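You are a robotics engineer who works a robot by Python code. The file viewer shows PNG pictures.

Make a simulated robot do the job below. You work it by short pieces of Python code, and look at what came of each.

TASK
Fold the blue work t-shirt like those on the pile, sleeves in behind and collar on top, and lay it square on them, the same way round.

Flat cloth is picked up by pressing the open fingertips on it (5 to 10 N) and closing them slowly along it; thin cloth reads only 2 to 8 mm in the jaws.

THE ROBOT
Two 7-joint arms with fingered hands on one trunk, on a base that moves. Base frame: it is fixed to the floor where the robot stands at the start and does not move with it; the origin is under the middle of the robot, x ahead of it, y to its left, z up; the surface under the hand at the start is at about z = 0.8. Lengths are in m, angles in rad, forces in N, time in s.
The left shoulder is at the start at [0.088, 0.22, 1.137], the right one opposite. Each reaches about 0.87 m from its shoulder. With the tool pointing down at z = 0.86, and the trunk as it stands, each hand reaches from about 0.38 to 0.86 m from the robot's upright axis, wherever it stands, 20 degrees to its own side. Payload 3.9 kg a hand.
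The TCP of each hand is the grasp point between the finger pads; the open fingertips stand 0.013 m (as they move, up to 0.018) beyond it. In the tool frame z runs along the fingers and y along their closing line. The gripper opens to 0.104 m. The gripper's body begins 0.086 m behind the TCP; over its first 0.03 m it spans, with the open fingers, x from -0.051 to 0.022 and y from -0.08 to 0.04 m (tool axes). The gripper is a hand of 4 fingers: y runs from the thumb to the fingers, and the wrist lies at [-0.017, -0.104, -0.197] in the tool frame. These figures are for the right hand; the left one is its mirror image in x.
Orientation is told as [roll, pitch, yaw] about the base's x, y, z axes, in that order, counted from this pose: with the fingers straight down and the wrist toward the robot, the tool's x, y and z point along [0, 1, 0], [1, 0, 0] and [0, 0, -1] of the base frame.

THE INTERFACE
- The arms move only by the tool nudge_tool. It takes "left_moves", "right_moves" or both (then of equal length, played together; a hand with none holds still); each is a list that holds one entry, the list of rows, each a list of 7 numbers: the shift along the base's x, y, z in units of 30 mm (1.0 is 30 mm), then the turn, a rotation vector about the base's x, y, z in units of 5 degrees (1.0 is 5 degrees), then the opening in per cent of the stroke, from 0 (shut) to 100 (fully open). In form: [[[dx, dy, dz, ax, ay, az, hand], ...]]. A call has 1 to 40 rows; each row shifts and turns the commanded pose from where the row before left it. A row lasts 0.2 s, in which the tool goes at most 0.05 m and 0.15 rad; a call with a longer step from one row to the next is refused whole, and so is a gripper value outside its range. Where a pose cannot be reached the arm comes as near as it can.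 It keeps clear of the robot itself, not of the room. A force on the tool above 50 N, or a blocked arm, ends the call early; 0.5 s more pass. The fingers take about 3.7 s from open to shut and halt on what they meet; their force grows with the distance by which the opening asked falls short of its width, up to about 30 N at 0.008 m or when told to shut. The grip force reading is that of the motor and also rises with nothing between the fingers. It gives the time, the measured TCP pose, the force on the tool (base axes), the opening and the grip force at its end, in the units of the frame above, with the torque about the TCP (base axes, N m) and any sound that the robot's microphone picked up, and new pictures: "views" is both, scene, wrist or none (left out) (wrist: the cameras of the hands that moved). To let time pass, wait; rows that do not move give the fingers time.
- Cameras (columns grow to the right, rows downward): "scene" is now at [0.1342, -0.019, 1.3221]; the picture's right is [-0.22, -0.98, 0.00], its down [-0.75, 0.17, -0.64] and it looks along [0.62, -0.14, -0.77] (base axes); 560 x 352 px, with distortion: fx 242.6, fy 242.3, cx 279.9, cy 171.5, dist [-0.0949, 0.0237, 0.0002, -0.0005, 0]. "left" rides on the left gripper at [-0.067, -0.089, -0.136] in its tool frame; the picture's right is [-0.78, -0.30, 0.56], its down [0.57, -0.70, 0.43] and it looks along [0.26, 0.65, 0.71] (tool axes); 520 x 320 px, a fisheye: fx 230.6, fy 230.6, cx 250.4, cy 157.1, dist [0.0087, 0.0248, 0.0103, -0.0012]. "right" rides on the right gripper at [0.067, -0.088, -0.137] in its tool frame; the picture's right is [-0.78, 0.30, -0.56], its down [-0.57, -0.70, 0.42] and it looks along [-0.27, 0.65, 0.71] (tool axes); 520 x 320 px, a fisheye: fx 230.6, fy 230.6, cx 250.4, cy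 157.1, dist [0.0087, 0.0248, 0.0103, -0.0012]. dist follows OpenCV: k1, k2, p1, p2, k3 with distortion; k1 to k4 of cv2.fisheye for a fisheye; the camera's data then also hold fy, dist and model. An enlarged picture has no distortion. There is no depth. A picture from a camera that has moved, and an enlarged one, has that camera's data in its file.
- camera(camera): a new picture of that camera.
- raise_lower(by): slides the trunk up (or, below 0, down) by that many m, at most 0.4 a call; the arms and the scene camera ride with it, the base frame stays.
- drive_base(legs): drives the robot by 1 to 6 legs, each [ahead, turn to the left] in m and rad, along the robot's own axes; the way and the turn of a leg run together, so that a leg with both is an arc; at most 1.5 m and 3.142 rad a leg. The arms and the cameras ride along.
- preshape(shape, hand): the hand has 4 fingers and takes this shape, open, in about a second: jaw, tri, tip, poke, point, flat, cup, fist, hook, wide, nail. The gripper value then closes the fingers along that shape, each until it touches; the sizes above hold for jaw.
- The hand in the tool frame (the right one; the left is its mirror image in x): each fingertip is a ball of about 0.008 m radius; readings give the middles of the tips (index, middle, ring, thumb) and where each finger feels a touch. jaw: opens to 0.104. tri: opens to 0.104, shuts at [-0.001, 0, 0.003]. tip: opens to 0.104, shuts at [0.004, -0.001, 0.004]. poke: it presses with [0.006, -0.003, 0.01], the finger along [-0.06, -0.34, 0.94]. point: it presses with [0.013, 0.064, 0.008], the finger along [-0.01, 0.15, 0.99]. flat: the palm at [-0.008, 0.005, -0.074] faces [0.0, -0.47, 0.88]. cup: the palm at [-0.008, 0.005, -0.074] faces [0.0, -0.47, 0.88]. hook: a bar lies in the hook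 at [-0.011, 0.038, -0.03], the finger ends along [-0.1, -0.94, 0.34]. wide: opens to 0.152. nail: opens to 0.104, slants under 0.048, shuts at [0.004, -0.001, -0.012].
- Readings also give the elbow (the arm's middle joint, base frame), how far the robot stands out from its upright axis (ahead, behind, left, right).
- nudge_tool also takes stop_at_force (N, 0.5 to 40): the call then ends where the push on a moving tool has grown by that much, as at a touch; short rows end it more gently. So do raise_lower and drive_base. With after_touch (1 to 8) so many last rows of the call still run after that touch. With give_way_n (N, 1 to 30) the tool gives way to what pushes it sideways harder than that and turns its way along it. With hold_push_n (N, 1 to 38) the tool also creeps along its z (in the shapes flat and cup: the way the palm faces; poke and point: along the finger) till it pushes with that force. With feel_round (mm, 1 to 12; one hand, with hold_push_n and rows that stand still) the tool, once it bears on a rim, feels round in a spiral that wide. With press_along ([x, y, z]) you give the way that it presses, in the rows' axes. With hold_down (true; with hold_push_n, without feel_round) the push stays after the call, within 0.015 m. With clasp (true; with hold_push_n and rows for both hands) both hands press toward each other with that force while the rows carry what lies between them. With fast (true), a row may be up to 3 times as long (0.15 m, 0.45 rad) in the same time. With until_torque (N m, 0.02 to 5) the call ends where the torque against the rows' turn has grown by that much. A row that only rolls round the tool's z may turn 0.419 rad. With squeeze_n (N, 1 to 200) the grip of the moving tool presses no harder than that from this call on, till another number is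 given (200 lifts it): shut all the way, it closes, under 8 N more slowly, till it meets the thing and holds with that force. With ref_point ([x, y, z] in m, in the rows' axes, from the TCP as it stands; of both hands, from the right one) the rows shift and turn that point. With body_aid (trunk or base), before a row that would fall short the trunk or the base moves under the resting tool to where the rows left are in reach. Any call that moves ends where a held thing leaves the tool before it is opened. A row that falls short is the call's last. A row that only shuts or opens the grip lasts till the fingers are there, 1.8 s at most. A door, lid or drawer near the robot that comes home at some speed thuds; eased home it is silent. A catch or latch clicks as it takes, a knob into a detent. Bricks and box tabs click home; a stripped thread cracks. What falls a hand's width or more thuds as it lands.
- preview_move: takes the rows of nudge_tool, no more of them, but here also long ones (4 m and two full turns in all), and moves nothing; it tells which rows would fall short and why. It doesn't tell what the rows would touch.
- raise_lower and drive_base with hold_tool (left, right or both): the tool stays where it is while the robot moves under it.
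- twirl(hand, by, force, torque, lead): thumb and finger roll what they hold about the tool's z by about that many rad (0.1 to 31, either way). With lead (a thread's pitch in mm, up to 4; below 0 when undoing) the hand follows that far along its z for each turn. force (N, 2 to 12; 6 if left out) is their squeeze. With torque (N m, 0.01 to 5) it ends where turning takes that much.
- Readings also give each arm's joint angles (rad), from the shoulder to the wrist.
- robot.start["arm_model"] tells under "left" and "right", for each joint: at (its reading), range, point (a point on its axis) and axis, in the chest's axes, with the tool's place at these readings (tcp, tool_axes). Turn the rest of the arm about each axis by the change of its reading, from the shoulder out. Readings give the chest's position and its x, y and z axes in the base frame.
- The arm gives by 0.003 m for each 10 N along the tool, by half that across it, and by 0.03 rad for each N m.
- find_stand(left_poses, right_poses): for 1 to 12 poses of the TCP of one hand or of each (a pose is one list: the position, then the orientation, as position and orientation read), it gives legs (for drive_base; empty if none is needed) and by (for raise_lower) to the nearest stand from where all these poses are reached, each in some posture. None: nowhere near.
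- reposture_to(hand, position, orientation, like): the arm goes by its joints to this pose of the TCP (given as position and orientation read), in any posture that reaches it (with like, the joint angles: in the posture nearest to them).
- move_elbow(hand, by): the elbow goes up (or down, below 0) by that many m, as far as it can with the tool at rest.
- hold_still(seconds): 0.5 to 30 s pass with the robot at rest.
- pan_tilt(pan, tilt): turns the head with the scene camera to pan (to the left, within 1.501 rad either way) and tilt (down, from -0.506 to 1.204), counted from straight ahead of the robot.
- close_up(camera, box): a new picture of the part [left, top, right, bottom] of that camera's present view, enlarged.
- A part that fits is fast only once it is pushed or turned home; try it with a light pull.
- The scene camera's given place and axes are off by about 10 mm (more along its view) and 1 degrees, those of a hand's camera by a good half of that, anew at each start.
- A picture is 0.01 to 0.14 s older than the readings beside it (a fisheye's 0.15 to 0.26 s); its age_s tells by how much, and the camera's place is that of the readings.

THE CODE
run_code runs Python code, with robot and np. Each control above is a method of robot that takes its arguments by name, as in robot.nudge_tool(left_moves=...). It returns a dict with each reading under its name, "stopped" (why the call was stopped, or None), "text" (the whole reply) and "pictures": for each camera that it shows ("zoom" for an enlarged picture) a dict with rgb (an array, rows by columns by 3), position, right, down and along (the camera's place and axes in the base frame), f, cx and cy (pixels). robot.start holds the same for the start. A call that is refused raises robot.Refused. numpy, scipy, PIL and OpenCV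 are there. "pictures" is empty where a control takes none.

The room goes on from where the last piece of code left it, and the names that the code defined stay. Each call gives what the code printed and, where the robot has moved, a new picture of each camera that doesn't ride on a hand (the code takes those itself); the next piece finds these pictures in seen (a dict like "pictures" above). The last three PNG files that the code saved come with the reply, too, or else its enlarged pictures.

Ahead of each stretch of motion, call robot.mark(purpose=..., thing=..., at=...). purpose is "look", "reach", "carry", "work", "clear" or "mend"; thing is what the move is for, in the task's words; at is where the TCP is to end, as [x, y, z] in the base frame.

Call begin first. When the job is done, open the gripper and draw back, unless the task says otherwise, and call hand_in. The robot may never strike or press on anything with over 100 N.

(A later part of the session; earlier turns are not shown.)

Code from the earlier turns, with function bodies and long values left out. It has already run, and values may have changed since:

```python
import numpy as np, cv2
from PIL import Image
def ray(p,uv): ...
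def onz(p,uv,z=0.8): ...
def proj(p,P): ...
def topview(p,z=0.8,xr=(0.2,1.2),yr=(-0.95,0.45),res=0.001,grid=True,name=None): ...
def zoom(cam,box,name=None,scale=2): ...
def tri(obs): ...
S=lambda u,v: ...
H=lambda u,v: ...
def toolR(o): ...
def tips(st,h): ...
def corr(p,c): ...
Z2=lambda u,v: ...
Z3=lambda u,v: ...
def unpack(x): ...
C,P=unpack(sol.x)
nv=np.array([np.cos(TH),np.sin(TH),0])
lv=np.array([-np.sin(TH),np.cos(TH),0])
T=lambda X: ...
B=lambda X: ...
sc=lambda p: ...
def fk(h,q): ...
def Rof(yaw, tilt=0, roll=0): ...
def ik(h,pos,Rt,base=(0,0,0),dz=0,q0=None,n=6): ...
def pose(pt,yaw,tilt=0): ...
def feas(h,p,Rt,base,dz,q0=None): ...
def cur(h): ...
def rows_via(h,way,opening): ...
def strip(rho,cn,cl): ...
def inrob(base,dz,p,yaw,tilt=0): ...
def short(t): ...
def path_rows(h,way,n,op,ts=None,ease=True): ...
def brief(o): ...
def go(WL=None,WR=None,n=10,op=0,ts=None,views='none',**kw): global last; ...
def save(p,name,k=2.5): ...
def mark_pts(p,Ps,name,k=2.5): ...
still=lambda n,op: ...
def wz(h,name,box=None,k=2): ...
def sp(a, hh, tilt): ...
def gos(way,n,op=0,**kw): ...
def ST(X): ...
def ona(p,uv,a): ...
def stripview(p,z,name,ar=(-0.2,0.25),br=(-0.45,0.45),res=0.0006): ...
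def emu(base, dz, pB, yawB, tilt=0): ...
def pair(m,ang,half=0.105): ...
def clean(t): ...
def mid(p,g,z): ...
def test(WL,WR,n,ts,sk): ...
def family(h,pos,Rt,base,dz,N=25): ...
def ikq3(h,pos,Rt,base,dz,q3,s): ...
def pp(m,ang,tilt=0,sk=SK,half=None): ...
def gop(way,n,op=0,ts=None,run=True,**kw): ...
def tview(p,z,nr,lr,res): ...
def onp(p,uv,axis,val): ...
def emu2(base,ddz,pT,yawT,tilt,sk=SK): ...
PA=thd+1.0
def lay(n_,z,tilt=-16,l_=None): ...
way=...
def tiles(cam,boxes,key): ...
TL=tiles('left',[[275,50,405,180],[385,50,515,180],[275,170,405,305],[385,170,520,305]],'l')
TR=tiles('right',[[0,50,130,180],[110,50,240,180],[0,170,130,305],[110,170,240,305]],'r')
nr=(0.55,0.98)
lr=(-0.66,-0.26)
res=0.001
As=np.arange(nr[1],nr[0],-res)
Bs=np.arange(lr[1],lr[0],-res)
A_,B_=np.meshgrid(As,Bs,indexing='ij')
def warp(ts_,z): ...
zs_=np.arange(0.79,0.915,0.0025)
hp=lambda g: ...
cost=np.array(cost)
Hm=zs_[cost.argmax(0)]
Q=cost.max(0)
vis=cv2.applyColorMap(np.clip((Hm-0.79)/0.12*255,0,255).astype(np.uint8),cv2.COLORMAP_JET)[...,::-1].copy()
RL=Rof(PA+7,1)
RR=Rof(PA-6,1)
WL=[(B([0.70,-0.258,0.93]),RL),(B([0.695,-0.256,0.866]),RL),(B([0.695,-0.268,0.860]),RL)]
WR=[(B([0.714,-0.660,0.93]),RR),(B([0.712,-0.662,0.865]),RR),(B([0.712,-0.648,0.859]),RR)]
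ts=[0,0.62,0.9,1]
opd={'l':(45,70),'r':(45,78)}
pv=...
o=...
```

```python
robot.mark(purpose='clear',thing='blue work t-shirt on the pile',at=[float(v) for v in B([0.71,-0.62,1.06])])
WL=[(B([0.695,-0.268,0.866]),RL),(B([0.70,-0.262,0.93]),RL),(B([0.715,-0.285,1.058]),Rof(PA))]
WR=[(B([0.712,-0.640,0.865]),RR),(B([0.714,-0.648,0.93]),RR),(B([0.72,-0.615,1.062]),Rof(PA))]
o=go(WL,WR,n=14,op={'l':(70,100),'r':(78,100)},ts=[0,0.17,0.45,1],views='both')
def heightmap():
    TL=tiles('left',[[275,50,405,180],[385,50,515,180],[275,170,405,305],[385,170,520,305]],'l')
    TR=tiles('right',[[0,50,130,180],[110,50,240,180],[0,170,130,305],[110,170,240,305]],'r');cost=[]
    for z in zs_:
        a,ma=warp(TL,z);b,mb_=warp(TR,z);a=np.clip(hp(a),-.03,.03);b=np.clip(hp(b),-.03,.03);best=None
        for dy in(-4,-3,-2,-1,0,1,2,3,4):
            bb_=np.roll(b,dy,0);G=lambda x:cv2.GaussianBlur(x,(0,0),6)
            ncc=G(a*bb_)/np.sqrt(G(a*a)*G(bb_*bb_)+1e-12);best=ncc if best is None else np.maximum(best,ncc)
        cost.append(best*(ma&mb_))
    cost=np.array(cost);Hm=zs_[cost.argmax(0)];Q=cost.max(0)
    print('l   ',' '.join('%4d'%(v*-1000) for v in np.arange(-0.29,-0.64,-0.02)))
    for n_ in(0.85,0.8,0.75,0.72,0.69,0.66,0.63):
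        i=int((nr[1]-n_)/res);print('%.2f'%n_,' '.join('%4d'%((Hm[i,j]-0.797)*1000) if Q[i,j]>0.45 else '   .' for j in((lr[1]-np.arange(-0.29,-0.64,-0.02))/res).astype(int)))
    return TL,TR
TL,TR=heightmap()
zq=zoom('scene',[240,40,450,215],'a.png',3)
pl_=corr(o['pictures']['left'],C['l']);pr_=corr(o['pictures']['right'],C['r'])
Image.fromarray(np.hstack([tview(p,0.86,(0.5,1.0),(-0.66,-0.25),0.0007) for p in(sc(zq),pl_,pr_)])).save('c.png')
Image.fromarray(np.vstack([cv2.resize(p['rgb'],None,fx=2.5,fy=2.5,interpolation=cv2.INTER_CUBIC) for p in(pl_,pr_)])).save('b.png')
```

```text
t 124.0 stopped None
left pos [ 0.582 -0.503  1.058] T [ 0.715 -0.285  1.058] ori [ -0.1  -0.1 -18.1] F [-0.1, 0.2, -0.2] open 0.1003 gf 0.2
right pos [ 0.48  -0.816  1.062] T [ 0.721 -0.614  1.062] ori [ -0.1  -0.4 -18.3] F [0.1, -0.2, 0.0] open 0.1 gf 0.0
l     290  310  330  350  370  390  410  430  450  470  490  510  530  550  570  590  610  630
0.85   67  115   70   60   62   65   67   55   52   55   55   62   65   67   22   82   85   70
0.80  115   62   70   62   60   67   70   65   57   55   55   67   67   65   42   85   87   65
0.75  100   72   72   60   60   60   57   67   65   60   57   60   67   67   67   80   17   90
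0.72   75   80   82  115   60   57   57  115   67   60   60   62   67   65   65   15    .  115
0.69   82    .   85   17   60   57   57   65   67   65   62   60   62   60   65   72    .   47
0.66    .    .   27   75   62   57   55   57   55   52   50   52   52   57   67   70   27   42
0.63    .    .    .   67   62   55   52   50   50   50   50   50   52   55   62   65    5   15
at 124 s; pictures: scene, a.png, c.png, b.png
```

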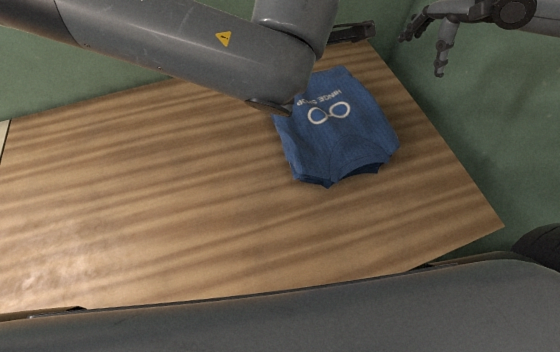

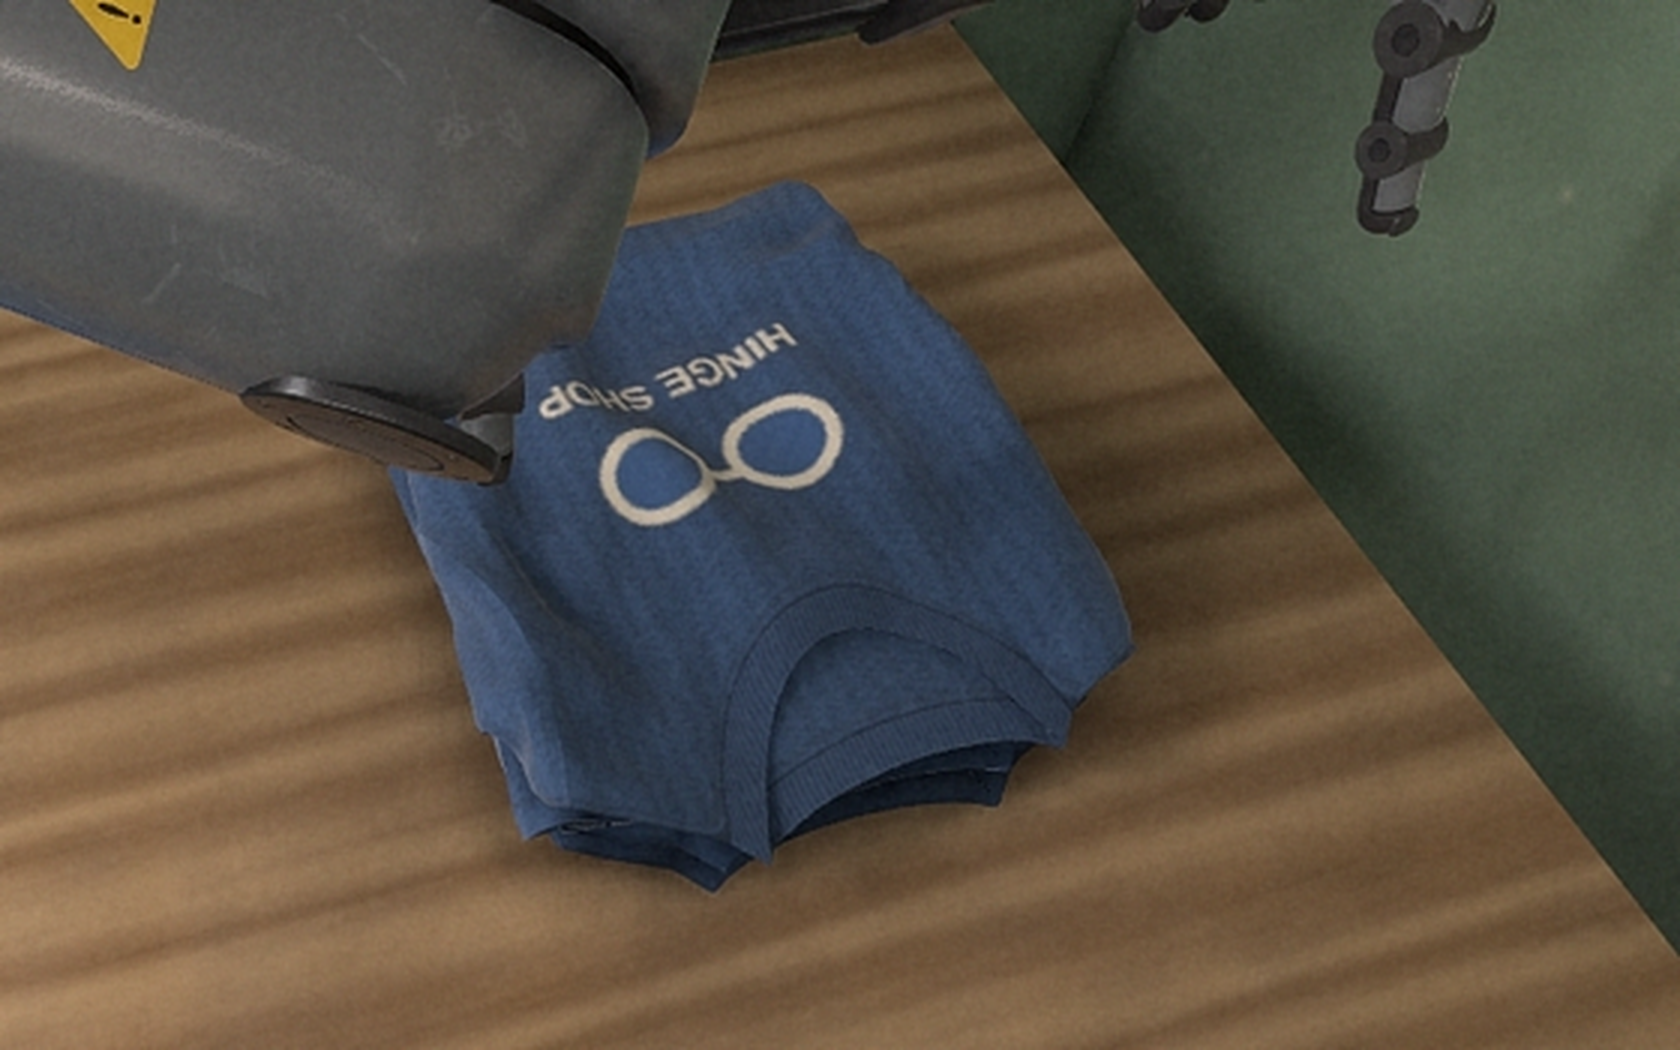

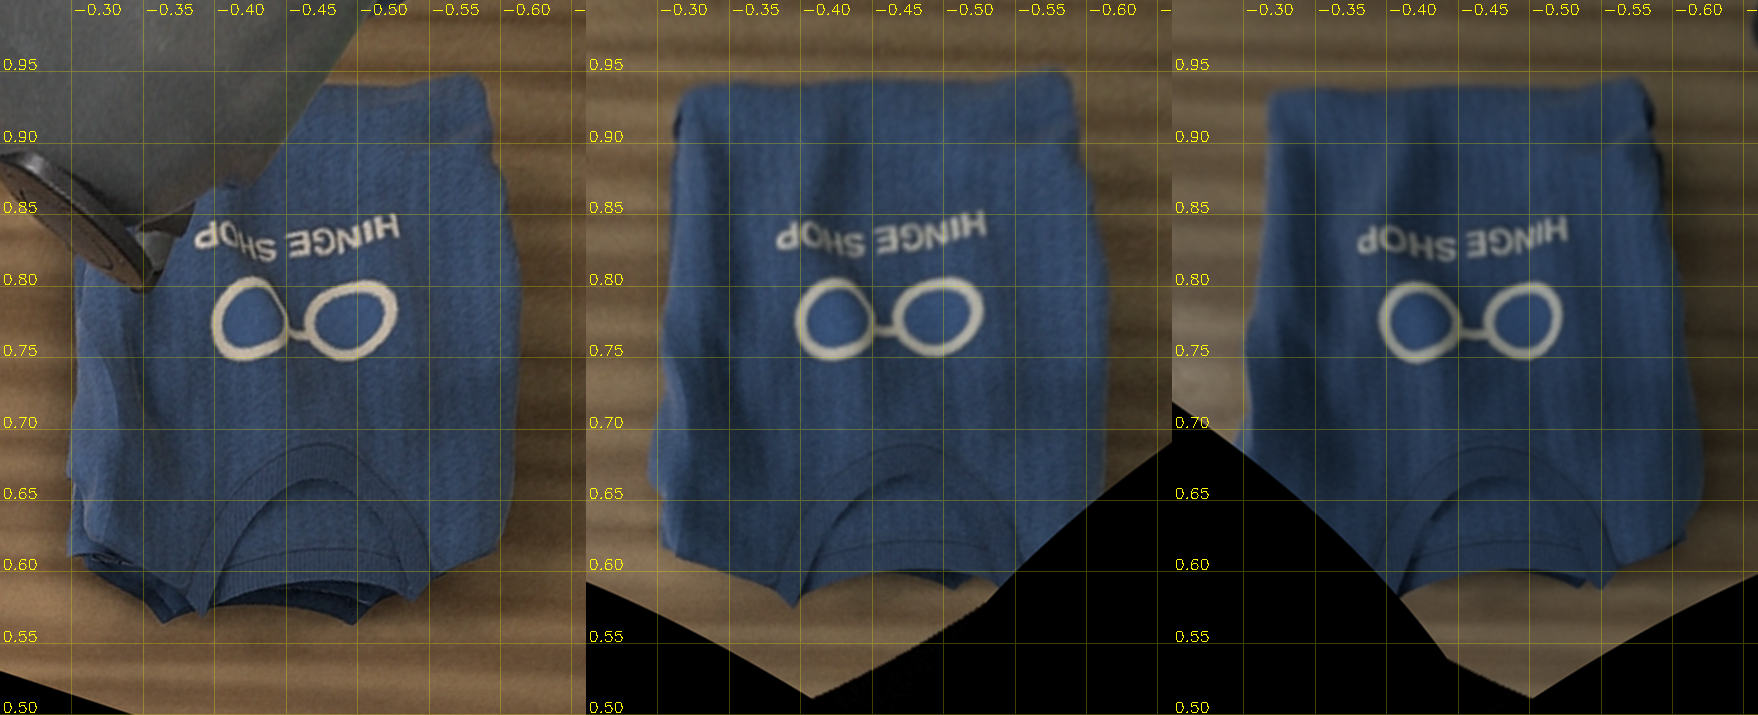

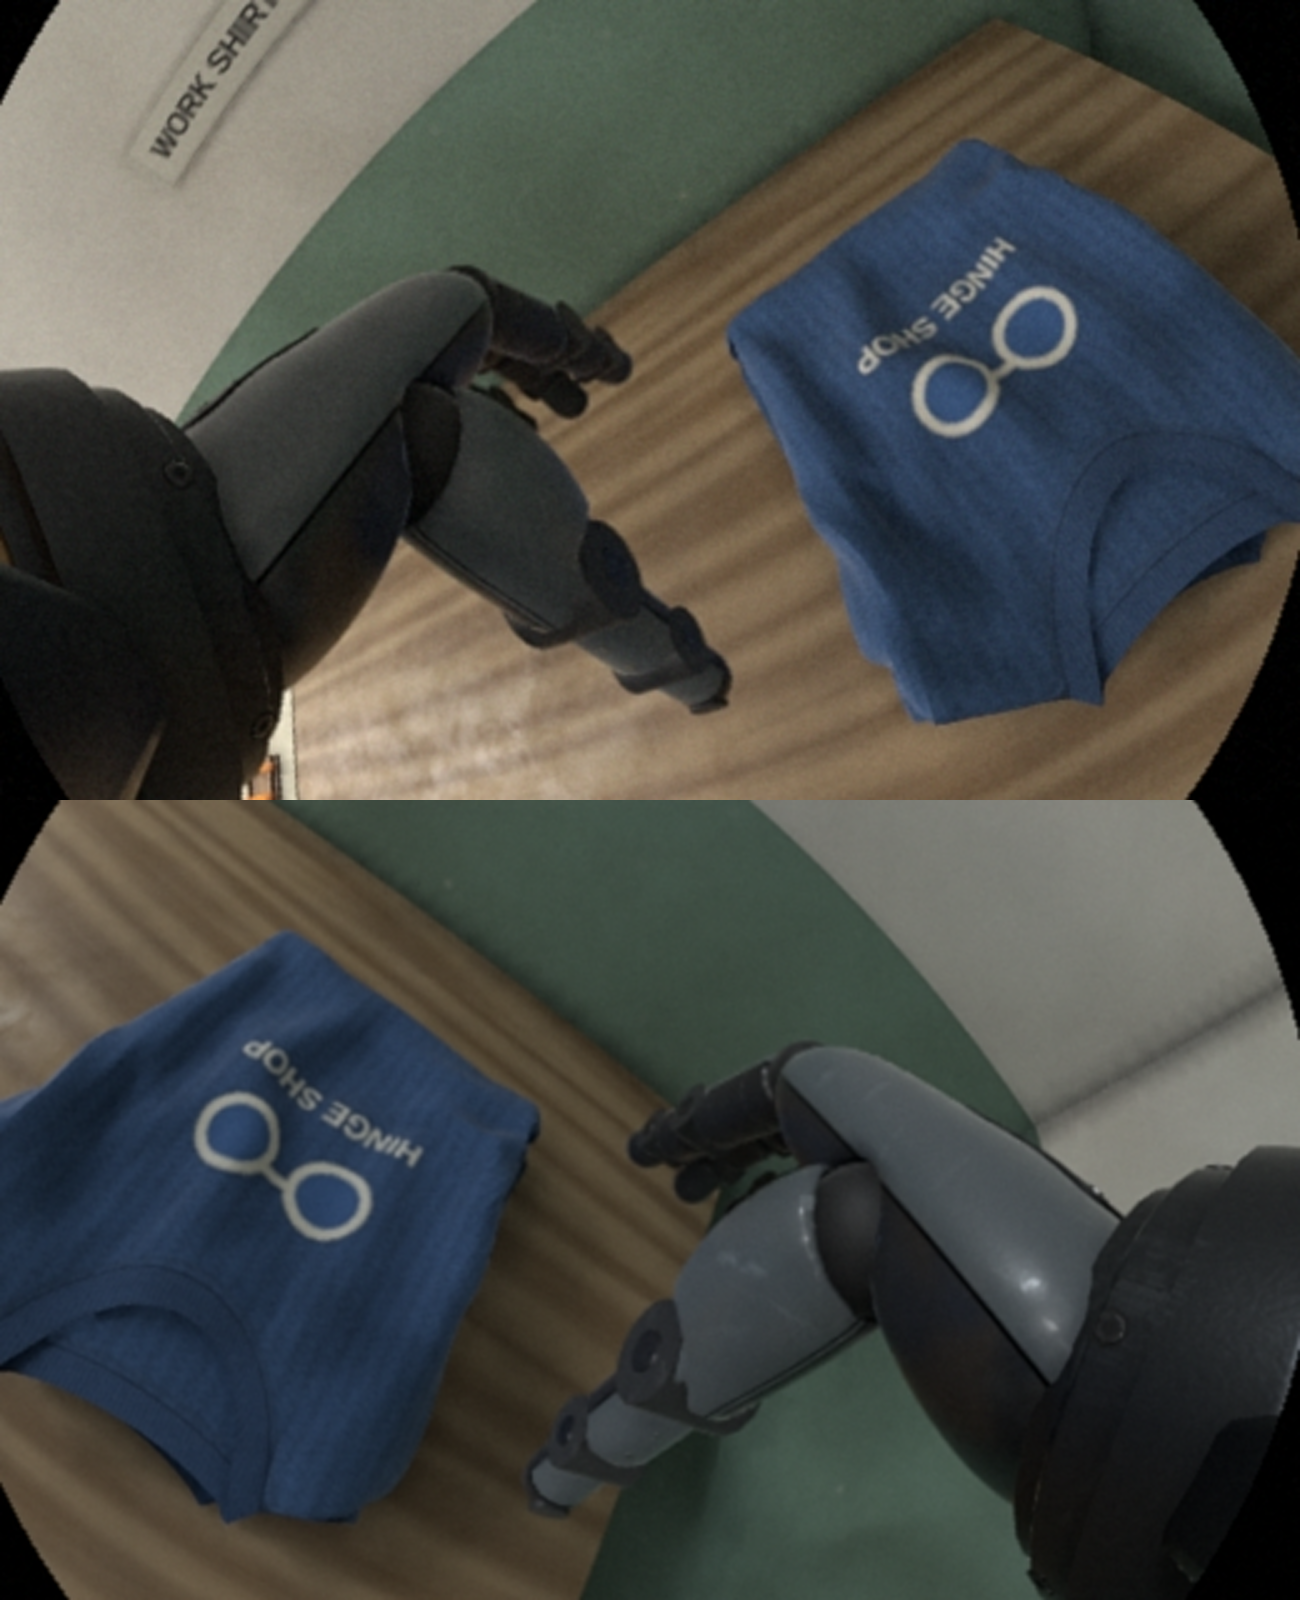

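Request:
hand_in()

```text
Handed in.
```

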